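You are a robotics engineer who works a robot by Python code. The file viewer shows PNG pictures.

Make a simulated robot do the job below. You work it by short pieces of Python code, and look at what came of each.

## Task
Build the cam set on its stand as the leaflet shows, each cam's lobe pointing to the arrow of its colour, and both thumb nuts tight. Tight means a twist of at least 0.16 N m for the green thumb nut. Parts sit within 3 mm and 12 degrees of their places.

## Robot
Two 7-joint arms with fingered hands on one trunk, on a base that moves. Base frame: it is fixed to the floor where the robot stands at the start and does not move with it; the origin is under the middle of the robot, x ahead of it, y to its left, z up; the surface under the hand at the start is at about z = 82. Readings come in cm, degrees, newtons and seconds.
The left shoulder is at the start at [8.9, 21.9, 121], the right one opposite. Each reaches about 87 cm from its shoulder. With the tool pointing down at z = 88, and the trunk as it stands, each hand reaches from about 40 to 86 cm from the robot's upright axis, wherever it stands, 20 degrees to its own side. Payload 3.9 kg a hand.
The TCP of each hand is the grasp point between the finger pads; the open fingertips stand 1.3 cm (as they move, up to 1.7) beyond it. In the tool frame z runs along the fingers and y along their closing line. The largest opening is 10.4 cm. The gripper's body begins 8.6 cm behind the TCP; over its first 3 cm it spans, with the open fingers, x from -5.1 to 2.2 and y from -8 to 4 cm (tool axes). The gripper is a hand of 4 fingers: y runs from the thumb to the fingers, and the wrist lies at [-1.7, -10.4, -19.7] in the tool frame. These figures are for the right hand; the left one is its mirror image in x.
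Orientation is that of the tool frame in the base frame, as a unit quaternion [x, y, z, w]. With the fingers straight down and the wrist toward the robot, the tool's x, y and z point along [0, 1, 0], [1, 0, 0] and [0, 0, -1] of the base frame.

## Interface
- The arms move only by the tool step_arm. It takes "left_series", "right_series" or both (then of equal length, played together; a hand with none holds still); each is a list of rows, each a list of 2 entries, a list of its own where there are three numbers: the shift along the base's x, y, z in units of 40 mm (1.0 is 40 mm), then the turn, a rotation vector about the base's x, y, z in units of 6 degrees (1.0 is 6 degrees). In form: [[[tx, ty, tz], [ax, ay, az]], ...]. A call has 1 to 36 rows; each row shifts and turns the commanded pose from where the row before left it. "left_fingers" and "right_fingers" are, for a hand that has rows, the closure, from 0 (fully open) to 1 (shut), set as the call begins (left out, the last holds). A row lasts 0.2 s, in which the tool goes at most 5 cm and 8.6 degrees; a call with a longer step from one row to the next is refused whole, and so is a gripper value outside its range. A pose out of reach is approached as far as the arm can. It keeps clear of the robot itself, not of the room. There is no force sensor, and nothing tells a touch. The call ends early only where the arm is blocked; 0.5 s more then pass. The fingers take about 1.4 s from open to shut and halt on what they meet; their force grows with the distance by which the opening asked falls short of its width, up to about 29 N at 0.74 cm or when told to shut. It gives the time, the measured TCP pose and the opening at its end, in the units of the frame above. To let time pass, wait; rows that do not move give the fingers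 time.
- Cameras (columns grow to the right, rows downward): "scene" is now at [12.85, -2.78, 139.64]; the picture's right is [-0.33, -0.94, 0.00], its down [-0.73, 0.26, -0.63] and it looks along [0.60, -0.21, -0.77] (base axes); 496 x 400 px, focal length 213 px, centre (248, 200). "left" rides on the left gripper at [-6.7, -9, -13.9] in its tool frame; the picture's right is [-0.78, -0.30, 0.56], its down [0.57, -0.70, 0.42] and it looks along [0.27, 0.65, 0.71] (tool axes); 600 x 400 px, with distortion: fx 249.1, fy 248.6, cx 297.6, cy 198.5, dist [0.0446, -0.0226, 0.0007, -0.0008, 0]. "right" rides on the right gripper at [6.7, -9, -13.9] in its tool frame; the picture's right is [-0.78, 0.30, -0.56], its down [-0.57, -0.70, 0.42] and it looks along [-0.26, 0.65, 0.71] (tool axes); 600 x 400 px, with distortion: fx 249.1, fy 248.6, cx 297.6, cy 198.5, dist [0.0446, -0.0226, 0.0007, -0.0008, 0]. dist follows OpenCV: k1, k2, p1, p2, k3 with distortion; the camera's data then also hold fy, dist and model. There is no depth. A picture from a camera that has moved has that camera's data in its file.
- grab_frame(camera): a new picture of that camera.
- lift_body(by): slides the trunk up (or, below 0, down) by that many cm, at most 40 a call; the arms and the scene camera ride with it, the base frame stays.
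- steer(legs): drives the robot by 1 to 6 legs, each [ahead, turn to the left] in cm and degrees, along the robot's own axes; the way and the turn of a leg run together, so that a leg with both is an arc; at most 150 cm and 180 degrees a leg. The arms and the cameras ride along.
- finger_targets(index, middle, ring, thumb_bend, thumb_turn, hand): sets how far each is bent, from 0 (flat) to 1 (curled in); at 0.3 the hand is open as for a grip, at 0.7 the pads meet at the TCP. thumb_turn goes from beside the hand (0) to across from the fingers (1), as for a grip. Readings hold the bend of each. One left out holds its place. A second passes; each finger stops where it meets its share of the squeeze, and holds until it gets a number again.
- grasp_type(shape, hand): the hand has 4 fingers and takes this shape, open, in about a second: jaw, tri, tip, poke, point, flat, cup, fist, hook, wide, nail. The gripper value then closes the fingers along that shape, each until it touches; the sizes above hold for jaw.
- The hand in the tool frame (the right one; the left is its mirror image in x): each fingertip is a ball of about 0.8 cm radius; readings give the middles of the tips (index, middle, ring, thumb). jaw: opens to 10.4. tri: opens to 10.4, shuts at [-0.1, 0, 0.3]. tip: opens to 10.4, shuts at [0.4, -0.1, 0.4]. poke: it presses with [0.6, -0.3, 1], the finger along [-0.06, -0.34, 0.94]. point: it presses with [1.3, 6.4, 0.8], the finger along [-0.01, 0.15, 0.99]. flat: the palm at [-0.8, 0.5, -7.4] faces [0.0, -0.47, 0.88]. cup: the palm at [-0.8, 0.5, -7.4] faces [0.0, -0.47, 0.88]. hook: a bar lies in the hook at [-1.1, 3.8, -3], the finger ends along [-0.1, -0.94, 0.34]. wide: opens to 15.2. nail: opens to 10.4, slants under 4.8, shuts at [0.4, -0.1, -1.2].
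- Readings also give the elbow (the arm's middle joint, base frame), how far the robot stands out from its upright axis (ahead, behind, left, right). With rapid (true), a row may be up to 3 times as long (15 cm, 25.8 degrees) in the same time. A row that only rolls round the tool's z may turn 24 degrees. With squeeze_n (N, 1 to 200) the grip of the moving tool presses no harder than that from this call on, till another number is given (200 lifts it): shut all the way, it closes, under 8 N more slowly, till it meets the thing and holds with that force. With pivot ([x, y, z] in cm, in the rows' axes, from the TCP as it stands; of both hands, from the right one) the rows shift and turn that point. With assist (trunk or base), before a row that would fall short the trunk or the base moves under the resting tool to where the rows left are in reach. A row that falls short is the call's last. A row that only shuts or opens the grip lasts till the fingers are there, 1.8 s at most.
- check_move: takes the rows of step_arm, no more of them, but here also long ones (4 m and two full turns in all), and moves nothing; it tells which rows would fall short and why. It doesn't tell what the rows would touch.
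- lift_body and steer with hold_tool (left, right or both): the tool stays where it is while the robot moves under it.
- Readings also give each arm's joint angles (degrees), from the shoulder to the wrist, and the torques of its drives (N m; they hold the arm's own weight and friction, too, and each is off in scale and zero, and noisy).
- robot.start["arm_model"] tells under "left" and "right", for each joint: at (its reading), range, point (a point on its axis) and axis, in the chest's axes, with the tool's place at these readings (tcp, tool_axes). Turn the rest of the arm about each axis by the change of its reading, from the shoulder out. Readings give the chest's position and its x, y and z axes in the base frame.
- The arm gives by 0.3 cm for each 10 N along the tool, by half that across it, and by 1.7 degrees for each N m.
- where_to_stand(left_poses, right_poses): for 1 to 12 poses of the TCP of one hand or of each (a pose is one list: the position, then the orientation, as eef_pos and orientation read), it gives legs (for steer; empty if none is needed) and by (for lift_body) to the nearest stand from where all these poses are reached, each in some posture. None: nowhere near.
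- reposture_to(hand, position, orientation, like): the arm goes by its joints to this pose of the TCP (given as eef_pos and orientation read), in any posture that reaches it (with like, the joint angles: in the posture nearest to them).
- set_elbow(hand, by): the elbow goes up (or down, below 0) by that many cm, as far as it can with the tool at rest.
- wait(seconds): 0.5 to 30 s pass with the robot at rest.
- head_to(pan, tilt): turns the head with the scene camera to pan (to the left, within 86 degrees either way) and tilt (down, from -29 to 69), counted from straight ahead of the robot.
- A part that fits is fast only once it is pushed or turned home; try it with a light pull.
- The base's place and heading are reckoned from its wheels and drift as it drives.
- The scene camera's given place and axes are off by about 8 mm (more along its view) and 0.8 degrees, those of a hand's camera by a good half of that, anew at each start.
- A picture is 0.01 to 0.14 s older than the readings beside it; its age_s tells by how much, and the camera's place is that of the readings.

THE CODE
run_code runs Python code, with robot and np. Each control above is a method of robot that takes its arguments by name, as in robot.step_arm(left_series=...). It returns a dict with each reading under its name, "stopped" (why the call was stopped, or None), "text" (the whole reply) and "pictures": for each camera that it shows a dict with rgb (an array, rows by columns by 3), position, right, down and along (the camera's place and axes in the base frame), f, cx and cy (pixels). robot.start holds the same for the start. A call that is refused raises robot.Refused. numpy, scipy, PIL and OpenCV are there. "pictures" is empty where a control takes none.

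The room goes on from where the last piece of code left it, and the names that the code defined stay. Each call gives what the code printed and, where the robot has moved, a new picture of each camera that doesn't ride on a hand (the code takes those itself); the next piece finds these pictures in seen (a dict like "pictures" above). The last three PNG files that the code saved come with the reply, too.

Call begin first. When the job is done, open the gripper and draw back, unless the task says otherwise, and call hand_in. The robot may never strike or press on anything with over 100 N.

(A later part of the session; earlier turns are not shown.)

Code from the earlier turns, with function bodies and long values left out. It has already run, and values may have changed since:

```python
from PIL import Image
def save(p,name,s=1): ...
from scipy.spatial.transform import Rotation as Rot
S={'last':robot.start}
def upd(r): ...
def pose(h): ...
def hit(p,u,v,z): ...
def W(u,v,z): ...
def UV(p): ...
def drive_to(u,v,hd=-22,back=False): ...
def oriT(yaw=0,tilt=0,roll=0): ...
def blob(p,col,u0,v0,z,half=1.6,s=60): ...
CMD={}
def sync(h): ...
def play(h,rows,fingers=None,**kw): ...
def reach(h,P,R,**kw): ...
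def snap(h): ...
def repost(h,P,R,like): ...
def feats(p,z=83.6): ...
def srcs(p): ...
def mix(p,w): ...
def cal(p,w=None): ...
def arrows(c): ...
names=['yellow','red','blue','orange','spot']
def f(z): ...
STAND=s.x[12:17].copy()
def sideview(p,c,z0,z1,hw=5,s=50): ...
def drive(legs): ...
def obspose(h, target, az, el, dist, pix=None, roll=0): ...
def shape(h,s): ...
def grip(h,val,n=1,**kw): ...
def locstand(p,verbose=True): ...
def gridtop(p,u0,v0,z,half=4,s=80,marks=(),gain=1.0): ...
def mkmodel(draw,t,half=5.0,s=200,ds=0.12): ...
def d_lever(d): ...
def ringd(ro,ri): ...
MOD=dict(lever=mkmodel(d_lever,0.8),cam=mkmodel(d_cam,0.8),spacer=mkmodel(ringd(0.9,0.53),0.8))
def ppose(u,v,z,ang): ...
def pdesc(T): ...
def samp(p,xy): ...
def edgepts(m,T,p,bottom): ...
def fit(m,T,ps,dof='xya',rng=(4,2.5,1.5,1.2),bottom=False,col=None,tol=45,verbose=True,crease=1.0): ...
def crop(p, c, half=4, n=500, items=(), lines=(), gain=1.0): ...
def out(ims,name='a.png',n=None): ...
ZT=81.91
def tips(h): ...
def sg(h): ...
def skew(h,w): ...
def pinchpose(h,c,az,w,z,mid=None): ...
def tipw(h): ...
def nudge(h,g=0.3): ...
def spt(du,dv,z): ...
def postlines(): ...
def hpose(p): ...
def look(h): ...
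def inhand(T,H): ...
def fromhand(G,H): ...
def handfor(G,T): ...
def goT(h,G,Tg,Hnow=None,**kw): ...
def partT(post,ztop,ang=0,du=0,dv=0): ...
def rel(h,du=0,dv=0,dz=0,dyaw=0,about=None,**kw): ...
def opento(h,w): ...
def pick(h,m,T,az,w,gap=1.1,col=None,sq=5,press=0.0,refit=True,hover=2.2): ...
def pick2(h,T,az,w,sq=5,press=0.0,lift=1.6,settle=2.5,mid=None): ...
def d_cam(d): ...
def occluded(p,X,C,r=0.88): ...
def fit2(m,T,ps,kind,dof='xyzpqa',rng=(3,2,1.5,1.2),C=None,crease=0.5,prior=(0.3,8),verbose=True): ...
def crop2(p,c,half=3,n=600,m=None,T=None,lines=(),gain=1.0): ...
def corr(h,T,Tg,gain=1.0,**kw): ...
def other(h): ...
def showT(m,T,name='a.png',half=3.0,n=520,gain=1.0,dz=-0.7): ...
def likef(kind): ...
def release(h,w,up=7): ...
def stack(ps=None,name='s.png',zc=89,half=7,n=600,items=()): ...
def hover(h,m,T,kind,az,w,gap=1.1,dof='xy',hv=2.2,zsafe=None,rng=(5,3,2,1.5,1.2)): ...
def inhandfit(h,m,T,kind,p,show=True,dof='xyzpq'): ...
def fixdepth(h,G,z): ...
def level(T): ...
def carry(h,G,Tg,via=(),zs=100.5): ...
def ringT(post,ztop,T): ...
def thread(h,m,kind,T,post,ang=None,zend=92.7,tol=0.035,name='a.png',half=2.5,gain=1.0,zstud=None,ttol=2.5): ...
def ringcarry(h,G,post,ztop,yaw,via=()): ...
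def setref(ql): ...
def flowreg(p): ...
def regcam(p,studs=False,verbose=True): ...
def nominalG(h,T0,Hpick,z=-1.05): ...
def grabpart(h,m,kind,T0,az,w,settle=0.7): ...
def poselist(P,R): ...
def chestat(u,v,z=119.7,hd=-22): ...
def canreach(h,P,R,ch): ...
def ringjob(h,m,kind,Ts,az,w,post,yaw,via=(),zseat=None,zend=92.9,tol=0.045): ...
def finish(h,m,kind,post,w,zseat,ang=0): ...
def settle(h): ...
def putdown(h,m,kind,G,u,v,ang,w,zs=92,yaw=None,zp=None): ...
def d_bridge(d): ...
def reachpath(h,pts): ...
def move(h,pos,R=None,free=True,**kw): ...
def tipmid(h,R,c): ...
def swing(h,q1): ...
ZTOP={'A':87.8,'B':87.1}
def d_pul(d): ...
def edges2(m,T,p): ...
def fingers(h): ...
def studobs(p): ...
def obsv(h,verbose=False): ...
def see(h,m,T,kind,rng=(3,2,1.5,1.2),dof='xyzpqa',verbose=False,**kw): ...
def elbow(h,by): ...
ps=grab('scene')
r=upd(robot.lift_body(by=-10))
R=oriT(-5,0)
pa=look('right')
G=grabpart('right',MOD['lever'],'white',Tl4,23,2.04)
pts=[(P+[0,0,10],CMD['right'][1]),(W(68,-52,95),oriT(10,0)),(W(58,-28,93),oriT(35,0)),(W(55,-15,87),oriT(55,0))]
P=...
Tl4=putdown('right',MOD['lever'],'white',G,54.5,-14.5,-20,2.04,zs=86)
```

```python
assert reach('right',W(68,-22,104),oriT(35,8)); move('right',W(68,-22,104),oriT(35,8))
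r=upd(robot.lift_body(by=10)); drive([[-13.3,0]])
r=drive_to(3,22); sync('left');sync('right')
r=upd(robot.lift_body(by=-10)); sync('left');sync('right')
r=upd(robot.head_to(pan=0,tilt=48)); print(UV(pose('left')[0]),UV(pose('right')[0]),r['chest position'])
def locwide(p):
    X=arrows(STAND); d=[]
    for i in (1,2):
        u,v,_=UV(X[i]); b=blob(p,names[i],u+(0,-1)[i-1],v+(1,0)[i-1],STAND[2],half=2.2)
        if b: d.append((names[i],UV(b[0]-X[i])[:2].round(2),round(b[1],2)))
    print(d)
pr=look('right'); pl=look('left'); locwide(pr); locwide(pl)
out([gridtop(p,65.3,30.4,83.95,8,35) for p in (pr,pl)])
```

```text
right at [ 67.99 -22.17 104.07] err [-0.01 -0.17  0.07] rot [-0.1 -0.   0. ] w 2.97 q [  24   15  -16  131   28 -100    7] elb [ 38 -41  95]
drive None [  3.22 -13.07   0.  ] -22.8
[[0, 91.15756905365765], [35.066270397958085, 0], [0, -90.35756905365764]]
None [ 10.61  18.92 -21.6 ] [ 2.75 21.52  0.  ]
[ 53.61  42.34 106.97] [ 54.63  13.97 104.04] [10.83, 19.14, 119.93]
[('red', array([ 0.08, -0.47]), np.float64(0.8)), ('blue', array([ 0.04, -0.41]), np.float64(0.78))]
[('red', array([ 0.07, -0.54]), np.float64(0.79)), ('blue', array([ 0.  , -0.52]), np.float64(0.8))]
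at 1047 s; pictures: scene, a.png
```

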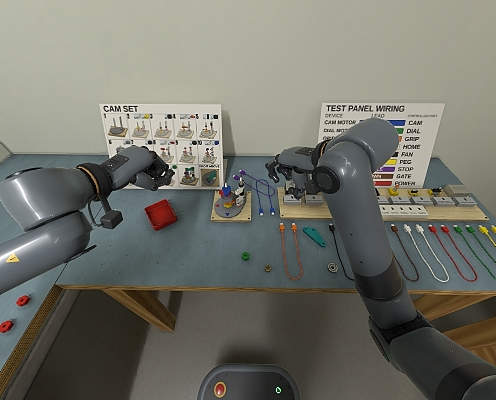

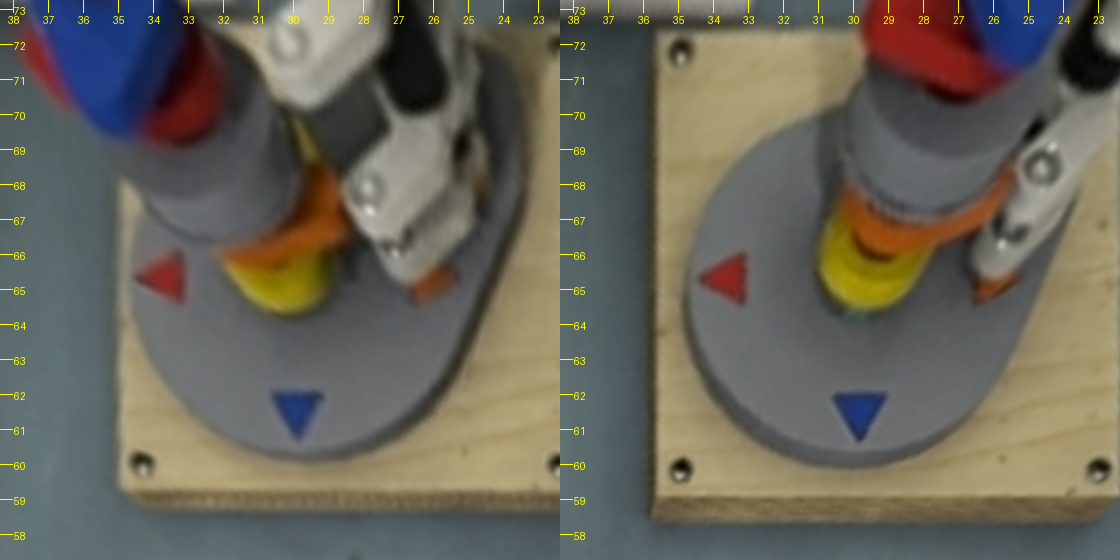

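```python
STAND[[0,1,3]]=[65.34,29.87,-0.15]
for p in (pr,pl): locstand(p)
OBS=obspose('left',spt(1.5,-2.5,94.5),-32,6,24,pix=(460,200)); PARK=(OBS[0]+W(-6,6,7),OBS[1])
assert reach('left',*PARK); move('left',*PARK); move('left',*OBS[:2])
regcam(look('left'),True)
move('right',W(55,-10,98),oriT(55,0),quiet=True)
Tl4=hover('right',MOD['lever'],ppose(54.2,-15.0,ZT+0.8,-16.5),'white',74,2.04,dof='xya',zsafe=92,rng=(10,7,5,3,2,1.5,1.2))
```

```text
stand [65.35 29.9  -0.31] n 2 res 0.007
stand [65.32 29.82 -0.23] n 2 res 0.011
left at [ 58.58  46.63 105.14] err [ 0.17  0.06 -0.06] rot [ 0.1 -0.1 -0.2] w 0.01 q [-15  40  -6 126   0  -3  38] elb [ 5 63 98]
left at [64.32 40.53 98.21] err [-0.09 -0.04  0.01] rot [ 0.2 -0.1 -0.2] w 0.01 q [ -4  25 -16 110  -6   0  29] elb [10 56 93]
reg left 1 [('A', 0.01, 7.2), ('B', 0.0, 7.0), ('C', 0.03, 4.3)] [-0.    0.04 -0.03 -0.05 -0.01 -0.01] res 0.7
right at [ 54.54 -15.21  83.68] err [-0.09 -0.03 -0.07] rot [ 0.1 -0.1 -0.1] w 3.15 q [  7  37   9  98  69 -88 -55] elb [ 17 -18  98]
fit [ 54.45 -14.64  82.71 -16.19   0.     0.  ] n [209] med 0.11
at 1058 s; pictures: scene, a.png
```

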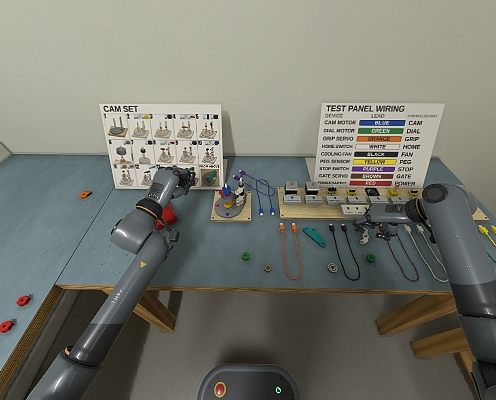

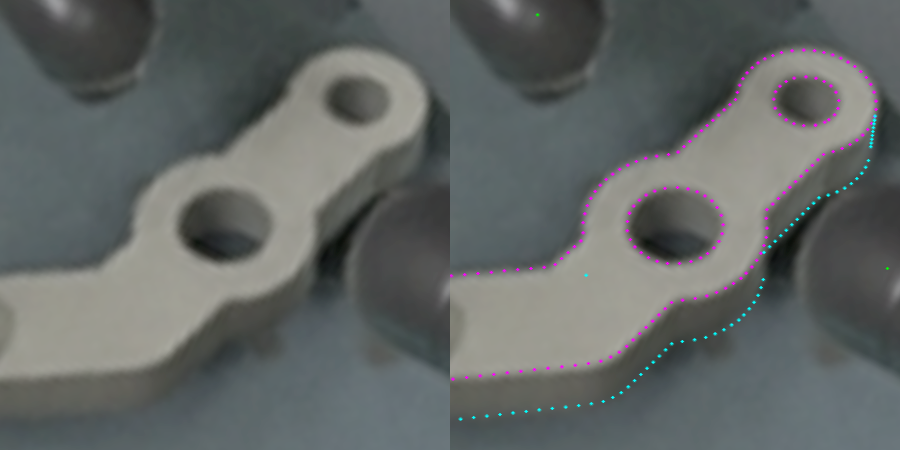

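```python
STAND[[0,1,3]]=[65.34,29.86,-0.2]
G=grabpart('right',MOD['lever'],'white',Tl4,74,2.04)
T=carry('right',G,partT('B',96.7,0),via=[(W(58,8,99),oriT(68,0))])
T=see('right',MOD['lever'],T,'white',rng=(5,4,3,2,1.5,1.2),verbose=True)
e=pdesc(T); ok=False
if abs(e[4])<9 and abs(e[5])<10:
    T,ok=thread('right',MOD['lever'],'white',T,'B',ang=0.0,zend=93.05,half=3.5,tol=0.06)
else: showT(MOD['lever'],T,half=3.6)
if ok: finish('right',MOD['lever'],'white','B',2.04,92.6)
```

```text
right at [ 54.92 -14.87  81.58] err [ 0.03 -0.05  0.03] rot [ 0.1 -0.3 -0.2] w 3.15 q [  7  36   7  95  68 -86 -57] elb [ 17 -17  98]
closed 1.56 (array([ 0.88,  1.39, -1.21]), array([-0.06, -1.78, -1.37]))
lifted 1.56
settled 1.56 (array([ 0.88,  1.39, -1.21]), array([-0.06, -1.78, -1.37]))
right at [68.59 25.32 95.66] err [ 0.03 -0.01  0.01] rot [-0.1 -0.3  0. ] w 1.56 q [ 58  15 -30  71  64 -79 -32] elb [ 38  -1 107]
reg right 1 [] [ 0.03 -0.    0.01  0.    0.02 -0.  ] res 0.3
reg left 1 [('A', -0.07, 5.5), ('B', -0.09, 5.1), ('C', -0.07, 3.3)] [ 0.01 -0.05 -0.04  0.06  0.03  0.02] res 0.9
fit [68.07 25.09 96.86  3.87 -0.38 -4.01] n [144, 57] med 0.13
fit [68.06 25.25 95.96  0.77  1.88  1.84] n [155, 57] med 0.15
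fit [68.12 25.27 96.07 -1.93 -1.94 -0.25] n [150, 58] med 0.12
fit [68.07 25.17 94.42  2.13  0.52  0.02] n [159, 55] med 0.11
fit [68.03 25.28 94.39 -0.13  0.15  0.27] n [157, 59] med 0.11
fit [68.15 25.22 94.49 -0.42 -0.15 -0.07] n [163, 60] med 0.11
fit [68.1  25.25 93.59 -0.13 -2.07  0.65] n [147, 56] med 0.13
ok True w 1.51
opened 2.87
seat fit [68.08 25.25 92.67 -0.2   0.    0.  ] n [229, 104] med 0.21
at 1082 s; pictures: scene, a.png, s.png
```

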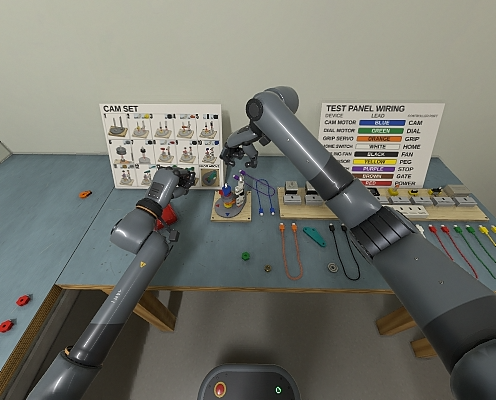

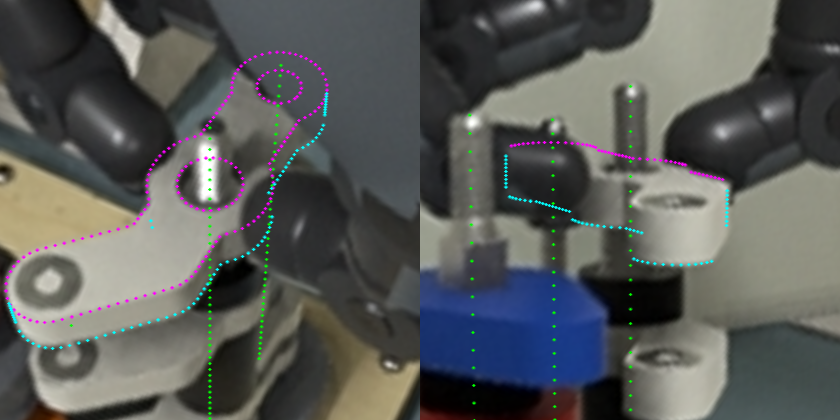

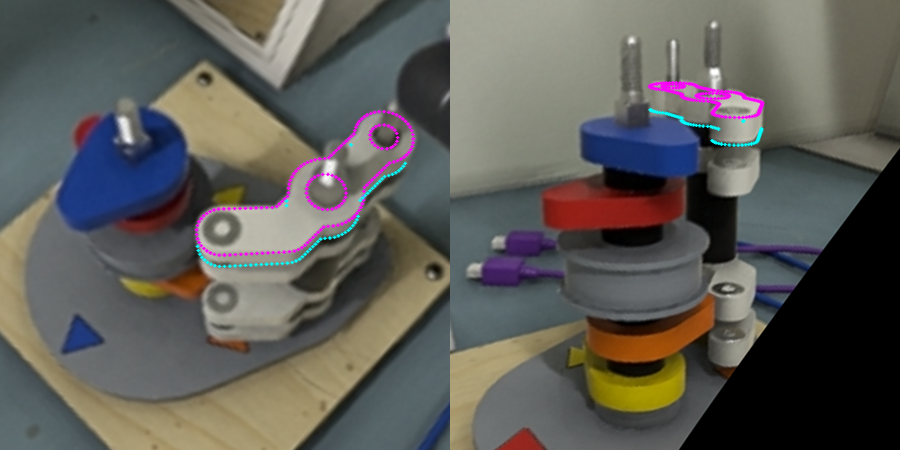

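```python
ZTOP['B']=92.65
move('right',W(52,16,99),oriT(25,0),quiet=True)
Tbr=hover('right',MOD['bush'],ppose(43.5,17.0,ZT+0.78,0),'brass',35,1.8,zsafe=92,rng=(8,5,3,2,1.5,1.2))
```

```text
right at [43.63 16.49 83.82] err [-0.08 -0.09  0.07] rot [ 0.1 -0.   0.1] w 3.07 q [  1  32 -49 132  -2 -77  40] elb [ 12 -14  94]
fit [43.28 17.01 82.69  0.    0.    0.  ] n [153] med 0.12
at 1090 s; pictures: scene, a.png
```

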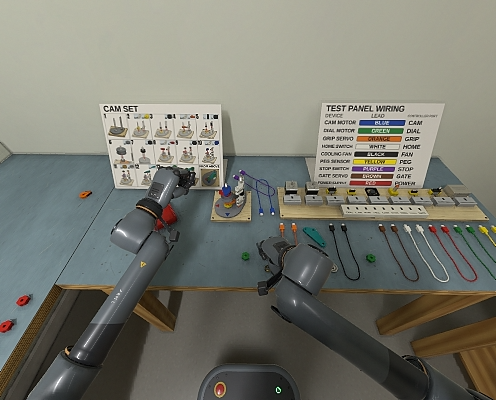

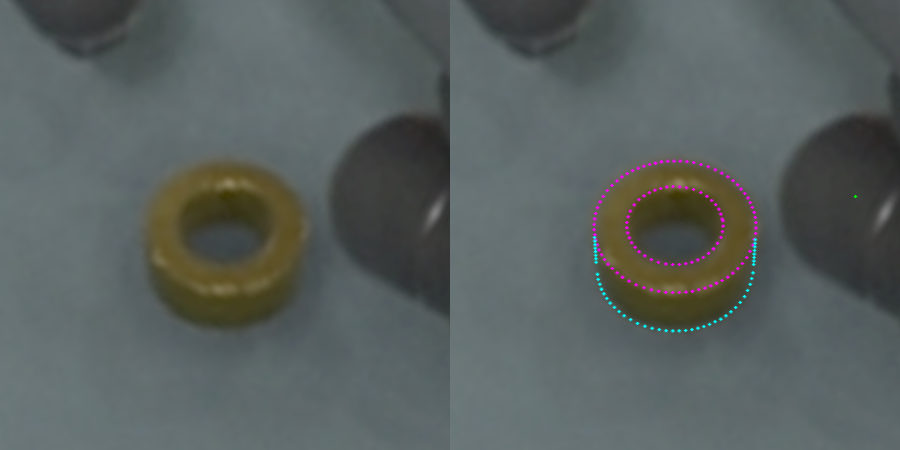

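```python
MOD['bush']=mkmodel(ringd(0.89,0.53),0.76,ds=0.08)
T,ok=ringjob('right',MOD['bush'],'brass',Tbr,35,1.8,'B',52,(),93.4,zend=93.6,tol=0.06)
```

```text
right at [43.52 16.6  81.59] err [0.02 0.01 0.04] rot [ 0.1 -0.1  0.1] w 3.07 q [  0  32 -50 129  -4 -74  41] elb [ 12 -14  94]
closed 1.8 (array([ 0.82,  1.4 , -1.17]), array([ 0.11, -1.85, -1.28]))
lifted 1.32
settled 1.23 (array([ 0.8 ,  1.21, -1.22]), array([ 0.02, -1.64, -1.39]))
right at [68.55 25.18 95.45] err [-0.02  0.03 -0.11] rot [-0.2 -0.1  0.1] w 1.31 q [ 50  13 -29  81  43 -78  -6] elb [ 35  -1 104]
fit [67.97 25.14 96.64 32.44 -0.47 -1.58] n [100, 49] med 0.17
fit [68.16 25.28 96.01 32.46  0.55 -0.96] n [95, 49] med 0.13
fit [68.07 25.27 94.45 32.46  0.   -0.  ] n [79, 48] med 0.16
fit [68.08 25.23 93.53 32.43 -0.77  3.09] n [73, 43] med 0.17
ok True w 1.32
opened 2.7
seat fit [68.08 25.25 93.42 -0.2   0.    0.  ] n [111, 65] med 0.21
at 1107 s; pictures: scene, a.png, s.png
```

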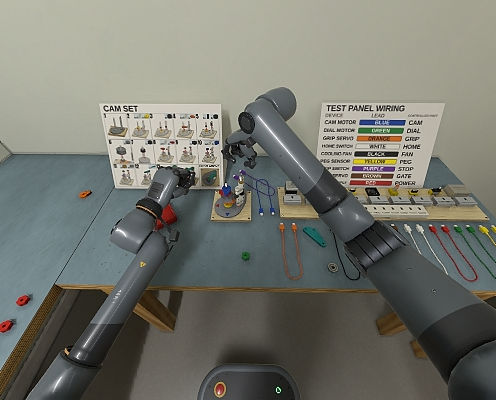

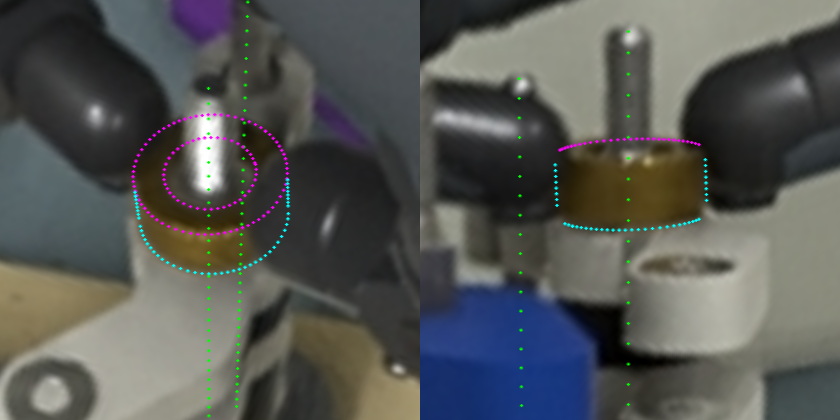

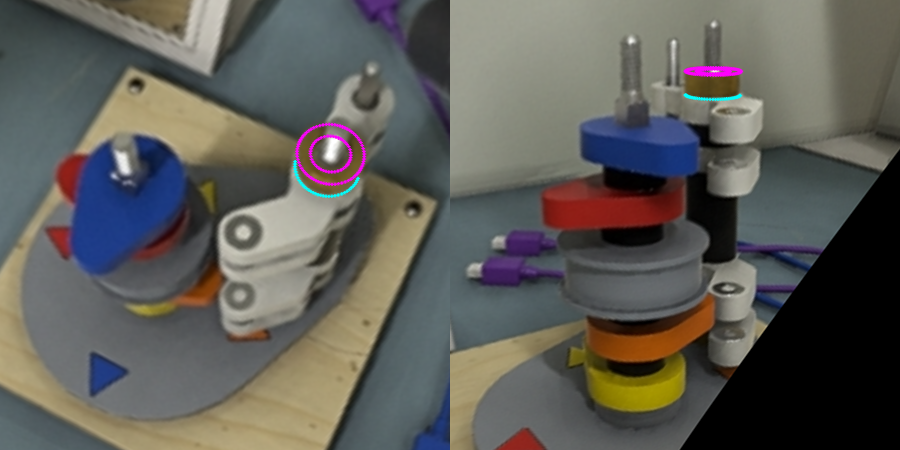

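```python
MOD['bearing']=mkmodel(ringd(1.3,0.52),0.78,ds=0.08)
move('right',W(52,4,99),oriT(10,0),quiet=True)
Tbe=hover('right',MOD['bearing'],ppose(43.8,-1.55,ZT+0.78,0),'grey',20,2.6,zsafe=92,rng=(7,5,3,2,1.5,1.2))
```

```text
right at [43.86 -2.13 83.74] err [-0.06 -0.12 -0.01] rot [-0.1  0.1  0. ] w 3.69 q [-23  11 -11 137   5 -76   3] elb [ 1 -5 93]
fit [43.66 -1.55 82.69  0.    0.    0.  ] n [165] med 0.1
at 1115 s; pictures: scene, a.png
```

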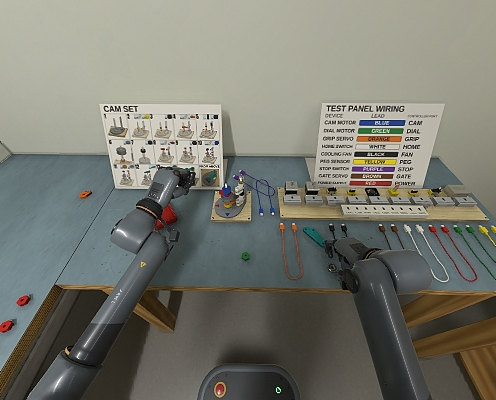

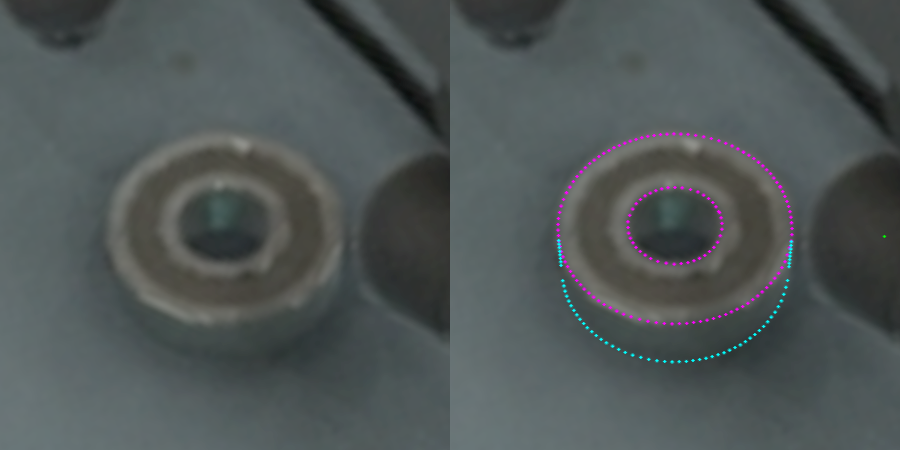

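```python
G=grabpart('right',MOD['bearing'],'grey',Tbe,20,2.6,settle=1.5)
T=ringcarry('right',G,'A',96.6,48,via=[(W(54,10,99),oriT(25,0))])
T=see('right',MOD['bearing'],T,'grey',dof='xyzpq',rng=(4,3,2,1.5,1.2),verbose=True); showT(MOD['bearing'],T,half=2.6)
```

```text
right at [43.88 -2.08 81.62] err [ 0.1  -0.07  0.07] rot [-0.1 -0.1  0. ] w 3.69 q [-24  14 -13 134   6 -71   6] elb [ 0 -7 93]
closed 2.32 (array([ 0.86,  1.66, -1.15]), array([ 0.05, -2.3 , -1.29]))
lifted 2.12
settled 2.12 (array([ 0.86,  1.66, -1.15]), array([ 0.15, -2.03, -1.34]))
right at [43.83 -1.94 91.76] err [ 0.    0.04 -6.74] rot [-0.  -0.2 -0.1] w 2.12 q [-12  -9  -6 144  -4 -96 -12] elb [ 7  5 91]
Traceback (most recent call last):
  File "code132", line 3, in <module>
    T=ringcarry('right',G,'A',96.6,48,via=[(W(54,10,99),oriT(25,0))])
  File "code52", line 3, in ringcarry
    Tg=(spt(*POST[post],ztop),level((0,oriT(yaw,0)*G[1]))[1]); return carry(h,G,Tg,via)
                                                                      ~~~~~^^^^^^^^^^^^
  File "code48", line 7, in carry
    P,R=CMD[h]; move(h,[P[0],P[1],max(P[2],zs-2)],None,step=2,quiet=True)
                ~~~~^^^^^^^^^^^^^^^^^^^^^^^^^^^^^^^^^^^^^^^^^^^^^^^^^^^^^
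  File "code88", line 8, in move
    sync(h); raise Exception('fell short')
             ^^^^^^^^^^^^^^^^^^^^^^^^^^^^^
Exception: fell short
at 1123 s; pictures: scene
```

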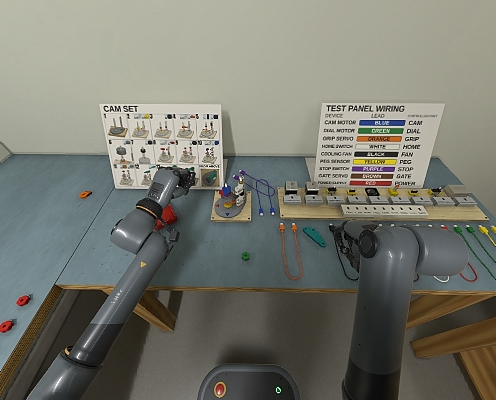

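```python
pts=[(W(52,2,93),oriT(15,0)),(W(57,12,99),oriT(30,0))]
assert reachpath('right',pts)
for P,R_ in pts: move('right',P,R_,step=2,rstep=4)
T=ringcarry('right',G,'A',96.6,48)
T=see('right',MOD['bearing'],T,'grey',dof='xyzpq',rng=(4,3,2,1.5,1.2),verbose=True); showT(MOD['bearing'],T,half=2.6)
```

```text
right at [52.11  2.04 92.94] err [ 0.11  0.04 -0.06] rot [ 0.3  0.4 -0. ] w 2.04 q [  4  11  -9 132  12 -96   4] elb [15 -5 92]
right at [56.96 11.99 98.91] err [-0.04 -0.01 -0.09] rot [ 0.  -0.1 -0. ] w 2.12 q [ 24  15 -17 122  24 -99   8] elb [25 -6 95]
right at [65.91 29.7  95.56] err [0.05 0.06 0.01] rot [-0.   0.1 -0.2] w 2.02 q [ 51  13 -38  85  40 -76   7] elb [ 35  -1 104]
reg right 2 [] [ 0.02 -0.03  0.1   0.02  0.02  0.  ] res 1.0
reg left 1 [('A', -0.06, 6.1), ('B', -0.09, 8.3), ('C', -0.08, 4.6)] [-0.01 -0.05 -0.03  0.1   0.08  0.02] res 0.9
fit [65.34 29.8  96.76 40.28 -0.8  -1.92] n [150, 59] med 0.12
at 1130 s; pictures: scene, a.png
```

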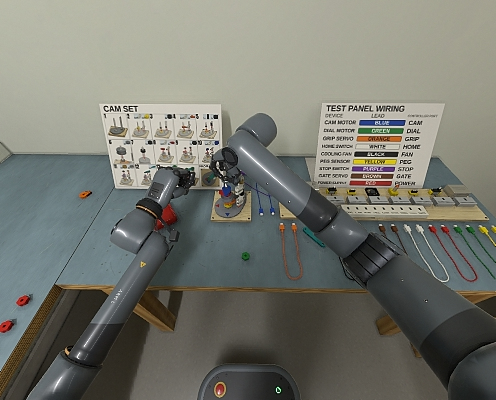

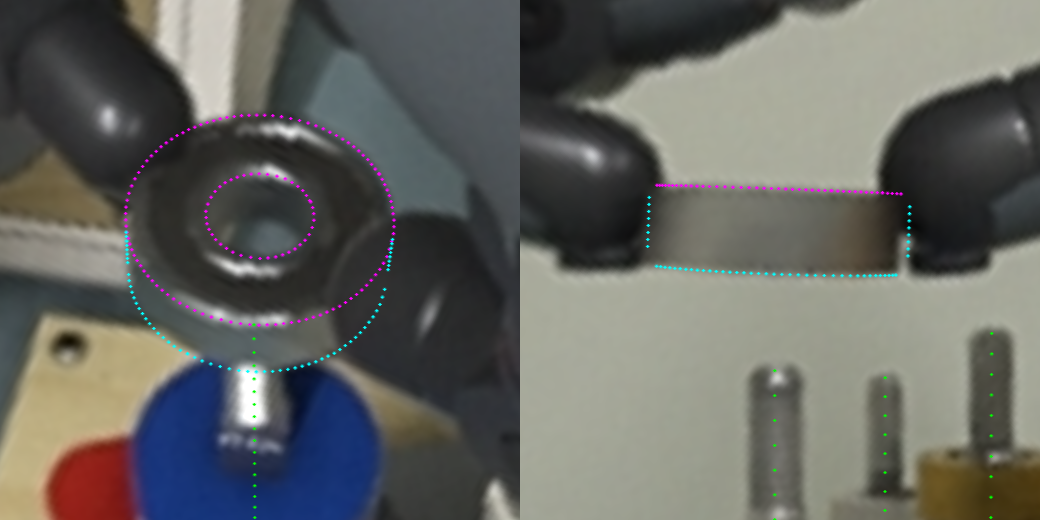

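```python
MOD['bearing']=mkmodel(ringd(1.28,0.52),0.78,ds=0.08)
T,ok=thread('right',MOD['bearing'],'grey',T,'A',zend=93.55,tol=0.04,half=2.6)
```

```text
fit [65.36 29.75 96.04 40.29 -0.47 -0.84] n [125, 57] med 0.15
fit [65.34 29.91 96.07 40.29 -0.19 -0.29] n [141, 57] med 0.12
fit [65.34 29.89 94.36 40.29 -0.   -0.  ] n [115, 56] med 0.24
fit [65.35 29.89 93.65 40.29  1.    0.75] n [85, 61] med 0.13
ok True w 2.01
at 1135 s; pictures: scene, a.png
```

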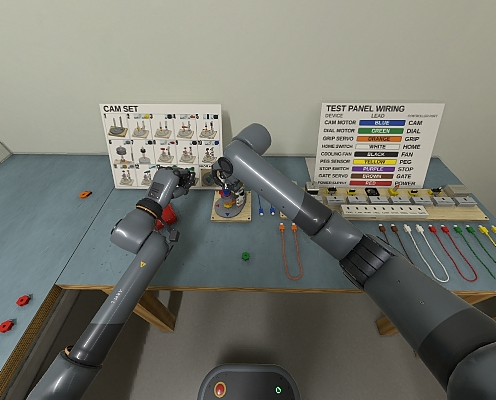

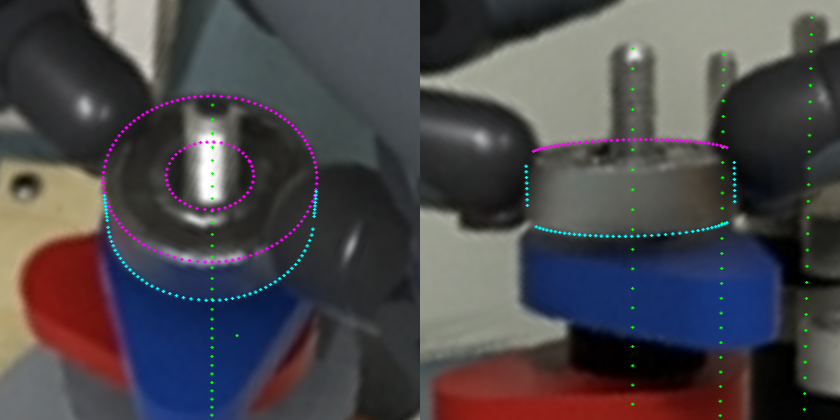

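```python
finish('right',MOD['bearing'],'grey','A',2.6,93.35)
out([crop(S['ps'][1],spt(1.5,-2.3,92.5),3.5,700)],'b.png')
move('right',W(56,6,99),oriT(80,0),quiet=True)
Tb=hover('right',MOD['bridge'],ppose(54.5,1.65,ZT+0.8,82),'teal',119,2.93,dof='xya',zsafe=93,rng=(8,5,3,2,1.5,1.2))
```

```text
opened 3.45
seat fit [65.34 29.86 93.39 -0.2   0.    0.  ] n [139, 80] med 0.22
right at [54.89  1.73 83.76] err [-0.04 -0.12  0.01] rot [-0.2  0.   0.2] w 4.15 q [ 28  42 -22  93  86 -94 -75] elb [ 26 -17 102]
fit [54.48  1.32 82.71 81.78  0.    0.  ] n [212] med 0.11
at 1146 s; pictures: scene, s.png, b.png, a.png
```

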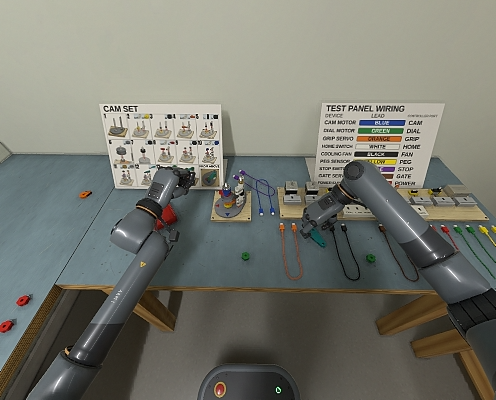

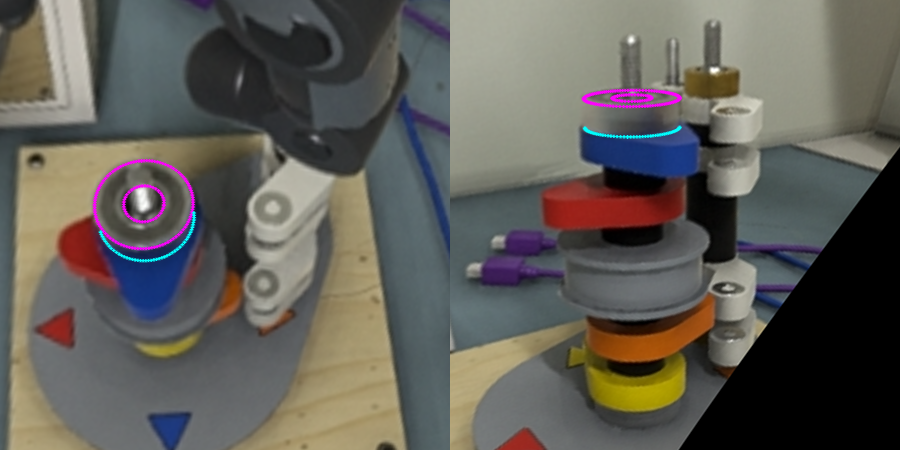

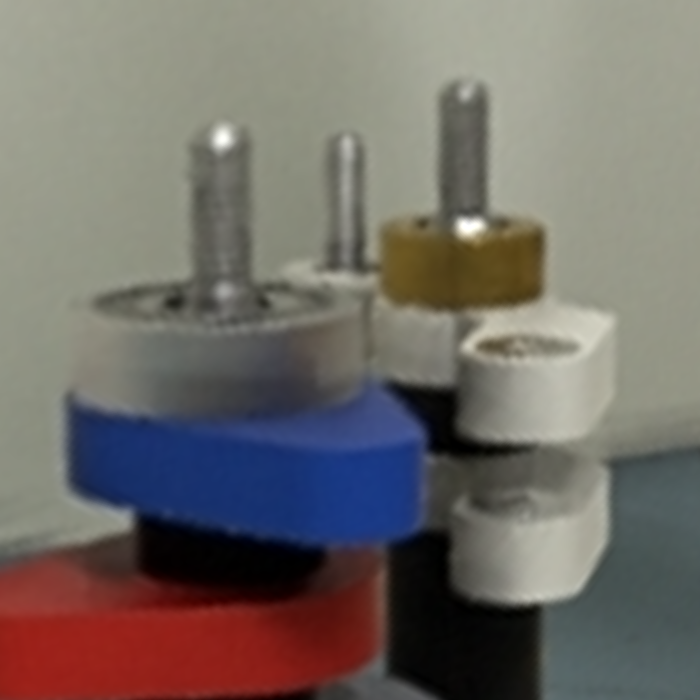

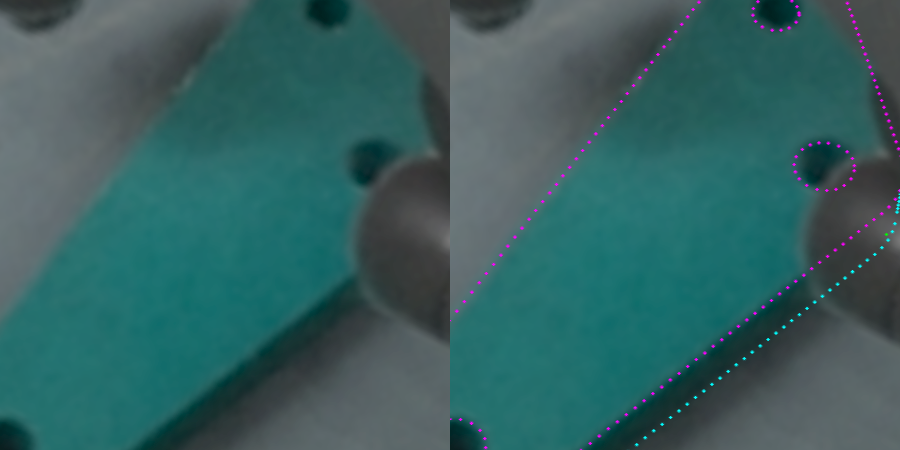

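```python
ZTOP.update(A=93.4,B=93.4)
G=grabpart('right',MOD['bridge'],'teal',Tb,119,2.93,settle=1.0)
T=carry('right',G,partT('M',96.8,0),via=[(W(56,8,98.5),oriT(60,0)),(W(58,18,99),oriT(28,0))])
T=see('right',MOD['bridge'],T,'teal',rng=(5,4,3,2,1.5,1.2),verbose=True); showT(MOD['bridge'],T,half=4.8,n=700)
print(UV(partT('M',0)[0]))
```

```text
right at [54.86  1.53 81.58] err [-0.06  0.02  0.03] rot [-0.1  0.   0.2] w 4.15 q [ 27  41 -24  91  84 -92 -77] elb [ 26 -17 101]
closed 2.49 (array([ 0.89,  1.94, -1.18]), array([ 0.1 , -2.23, -1.34]))
lifted 2.43
settled 2.43 (array([ 0.88,  1.92, -1.06]), array([-0.02, -2.23, -1.27]))
right at [68.04 26.74 95.84] err [0.09 0.01 0.09] rot [-0.1 -0.2 -0.1] w 2.39 q [ 55  21 -48  87  34 -75  36] elb [ 36  -4 106]
reg right 2 [] [ 0.04  0.02  0.1  -0.01  0.04 -0.02] res 1.0
reg left 1 [('A', -0.1, 6.4), ('B', -0.13, 8.4), ('C', -0.13, 5.1)] [ 0.02 -0.05 -0.04  0.07  0.11 -0.01] res 1.0
fit [67.76 26.96 96.98 -0.22  0.41  2.19] n [153, 70] med 0.11
[67.62 27.08  0.  ]
at 1160 s; pictures: scene, a.png
```

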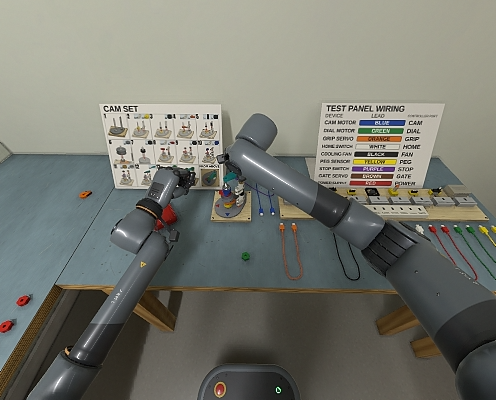

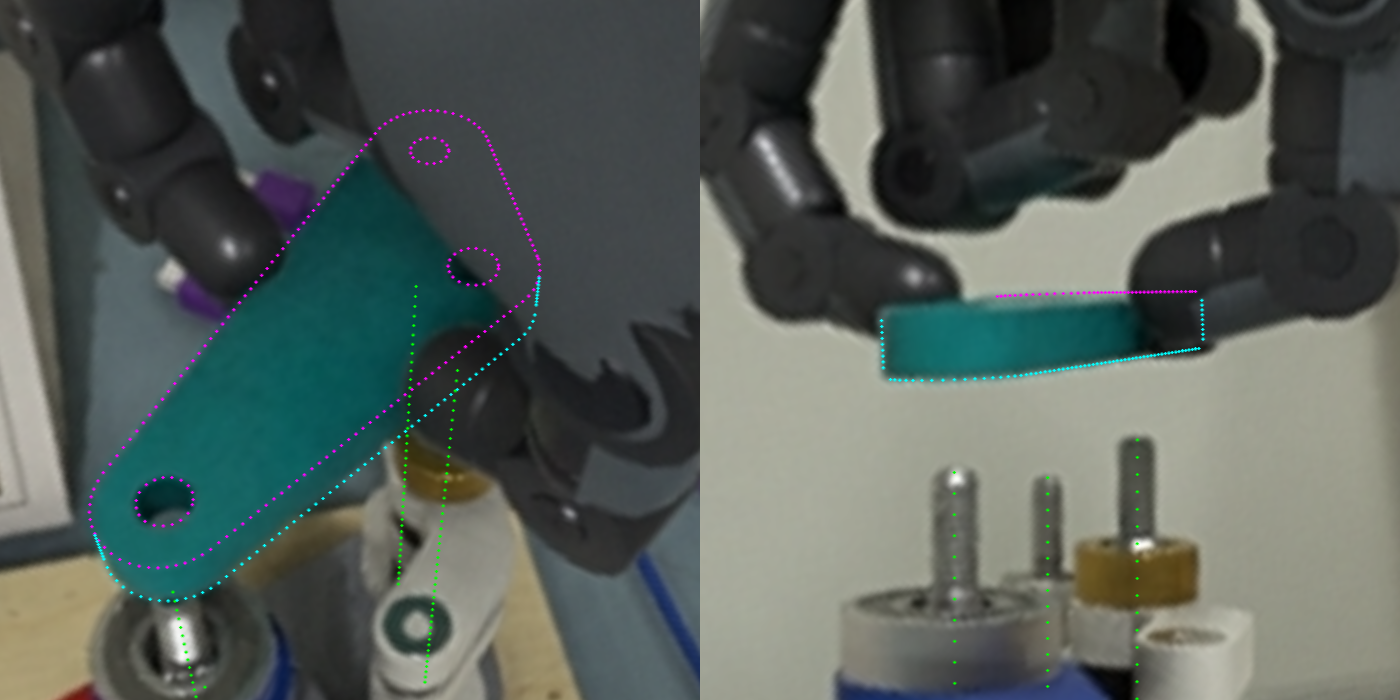

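```python
m=MOD['bridge']
for i in range(4):
    Tg=partT('M',96.05,0); corr('right',T,Tg); T=see('right',m,Tg,'teal',prior=(0.2,3))
    e=UV(T[0]-Tg[0]); er=np.degrees((T[1]*Tg[1].inv()).as_rotvec())
    if np.hypot(*e[:2])<0.04 and np.abs(er).max()<1.0: break
print(e,er)
rel('right',dz=95.15-T[0][2],step=0.12)
T=see('right',m,partT('M',95.15,0),'teal',rng=(5,4,3,2,1.5,1.2)); showT(m,T,half=4.8,n=600)
```

```text
fit [67.69 26.98 95.83  1.51  4.36  1.15] n [146, 86] med 0.18
fit [67.4  27.09 96.32 -1.81 -3.68 -1.05] n [148, 60] med 0.13
fit [67.77 27.06 95.95  0.44  1.55  0.44] n [120, 101] med 0.19
fit [67.62 27.15 95.9   1.    2.45 -0.45] n [133, 80] med 0.17
[-0.    0.07 -0.15] [1.36 2.09 1.19]
right at [67.84 26.89 94.09] err [-0.05 -0.13 -0.04] rot [-0.1  0.1 -0.3] w 2.39 q [ 51  21 -48  89  29 -70  39] elb [ 35  -5 105]
fit [67.48 27.06 95.3  -1.02 -2.85  1.08] n [146, 54] med 0.15
at 1164 s; pictures: scene, a.png
```

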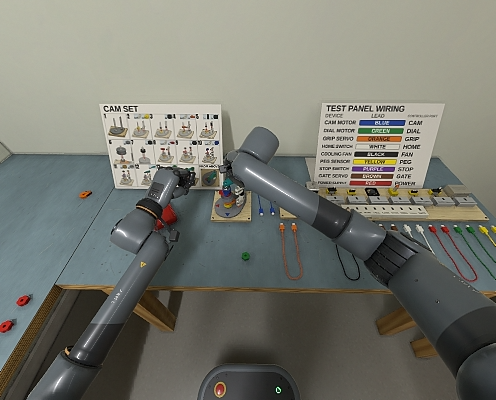

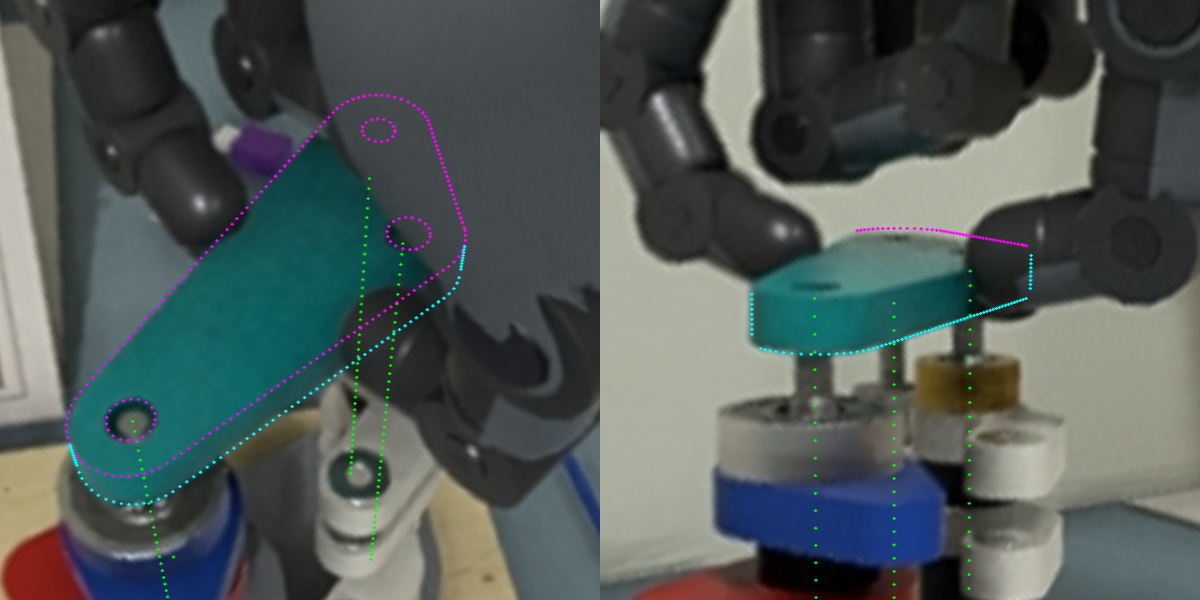

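```python
Q=Rot.from_rotvec(0.7*(level(T)[1]*T[1].inv()).as_rotvec()); P,R=CMD['right']
move('right',T[0]+Q.apply(P-T[0])+W(0.05,0.0,-0.15),Q*R,step=0.1,rstep=1,free=False)
rel('right',dz=-0.6,step=0.1)
q=regcam(look('right'),verbose=False); q['own']=1; o=obsv('left'); S['ps']=(q,o)
T=fit2(m,partT('M',94.5,0),S['ps'],'teal',C=fingers('right'),rng=(3,2,1.5,1.2),prior=(0.15,2))
showT(m,T,half=4.8,n=600)
```

```text
right at [67.82 26.97 94.05] err [-0.07 -0.07  0.08] rot [-0.1  0.2 -0.2] w 2.39 q [ 51  21 -48  88  32 -71  38] elb [ 35  -5 105]
right at [67.83 27.02 93.41] err [-0.06 -0.02  0.04] rot [-0.1  0.1 -0.2] w 2.39 q [ 51  21 -48  88  31 -70  38] elb [ 35  -5 105]
fit [67.62 27.15 94.51 -0.14  1.42 -0.05] n [144, 58] med 0.19
at 1166 s; pictures: scene, a.png
```

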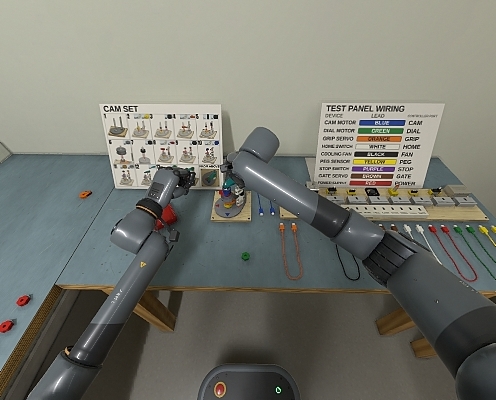

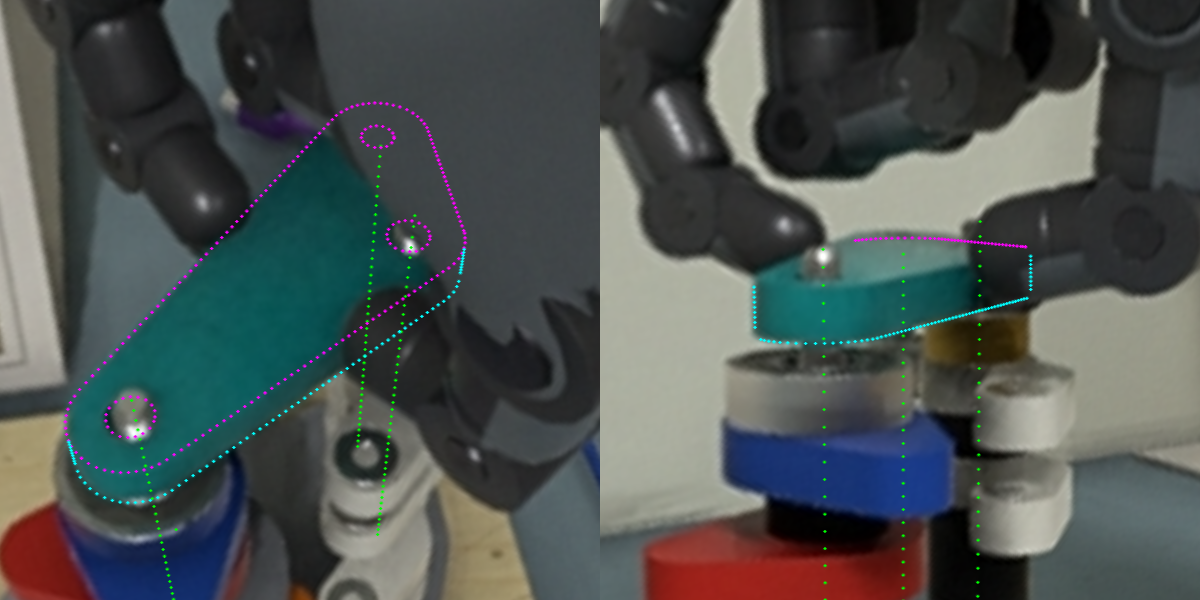

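```python
r=rel('right',dz=-0.2,step=0.1); print(r['right_grip_width'], r['right_joint torques'])
T=see('right',MOD['bridge'],partT('M',94.25,0),'teal')
showT(MOD['bridge'],T,'b0.png',half=5,n=520)
release('right',2.93,up=4)
stack(items=[(MOD['bridge'],partT('M',94.2,0))],zc=93.5,half=5.5,n=650)
T=fit2(MOD['bridge'],partT('M',94.2,0),S['ps'],'teal')
out([crop(p,spt(2,-2.8,93.5),5.5,650) for p in S['ps']],'b1.png')
```

```text
right at [67.86 26.98 93.22] err [-0.03 -0.06  0.05] rot [-0.1  0.1 -0.2] w 2.39 q [ 51  21 -48  88  31 -70  38] elb [ 35  -5 104]
2.39 [17.26, 2.25, 7.88, 4.79, -1.28, 0.57, -0.01]
fit [67.59 27.07 94.31 -0.9   0.07 -1.02] n [144, 55] med 0.16
opened 3.73
fit [67.68 27.13 94.23 -0.02  4.56  2.89] n [208, 94] med 0.21
at 1170 s; pictures: scene, b0.png, s.png, b1.png
```

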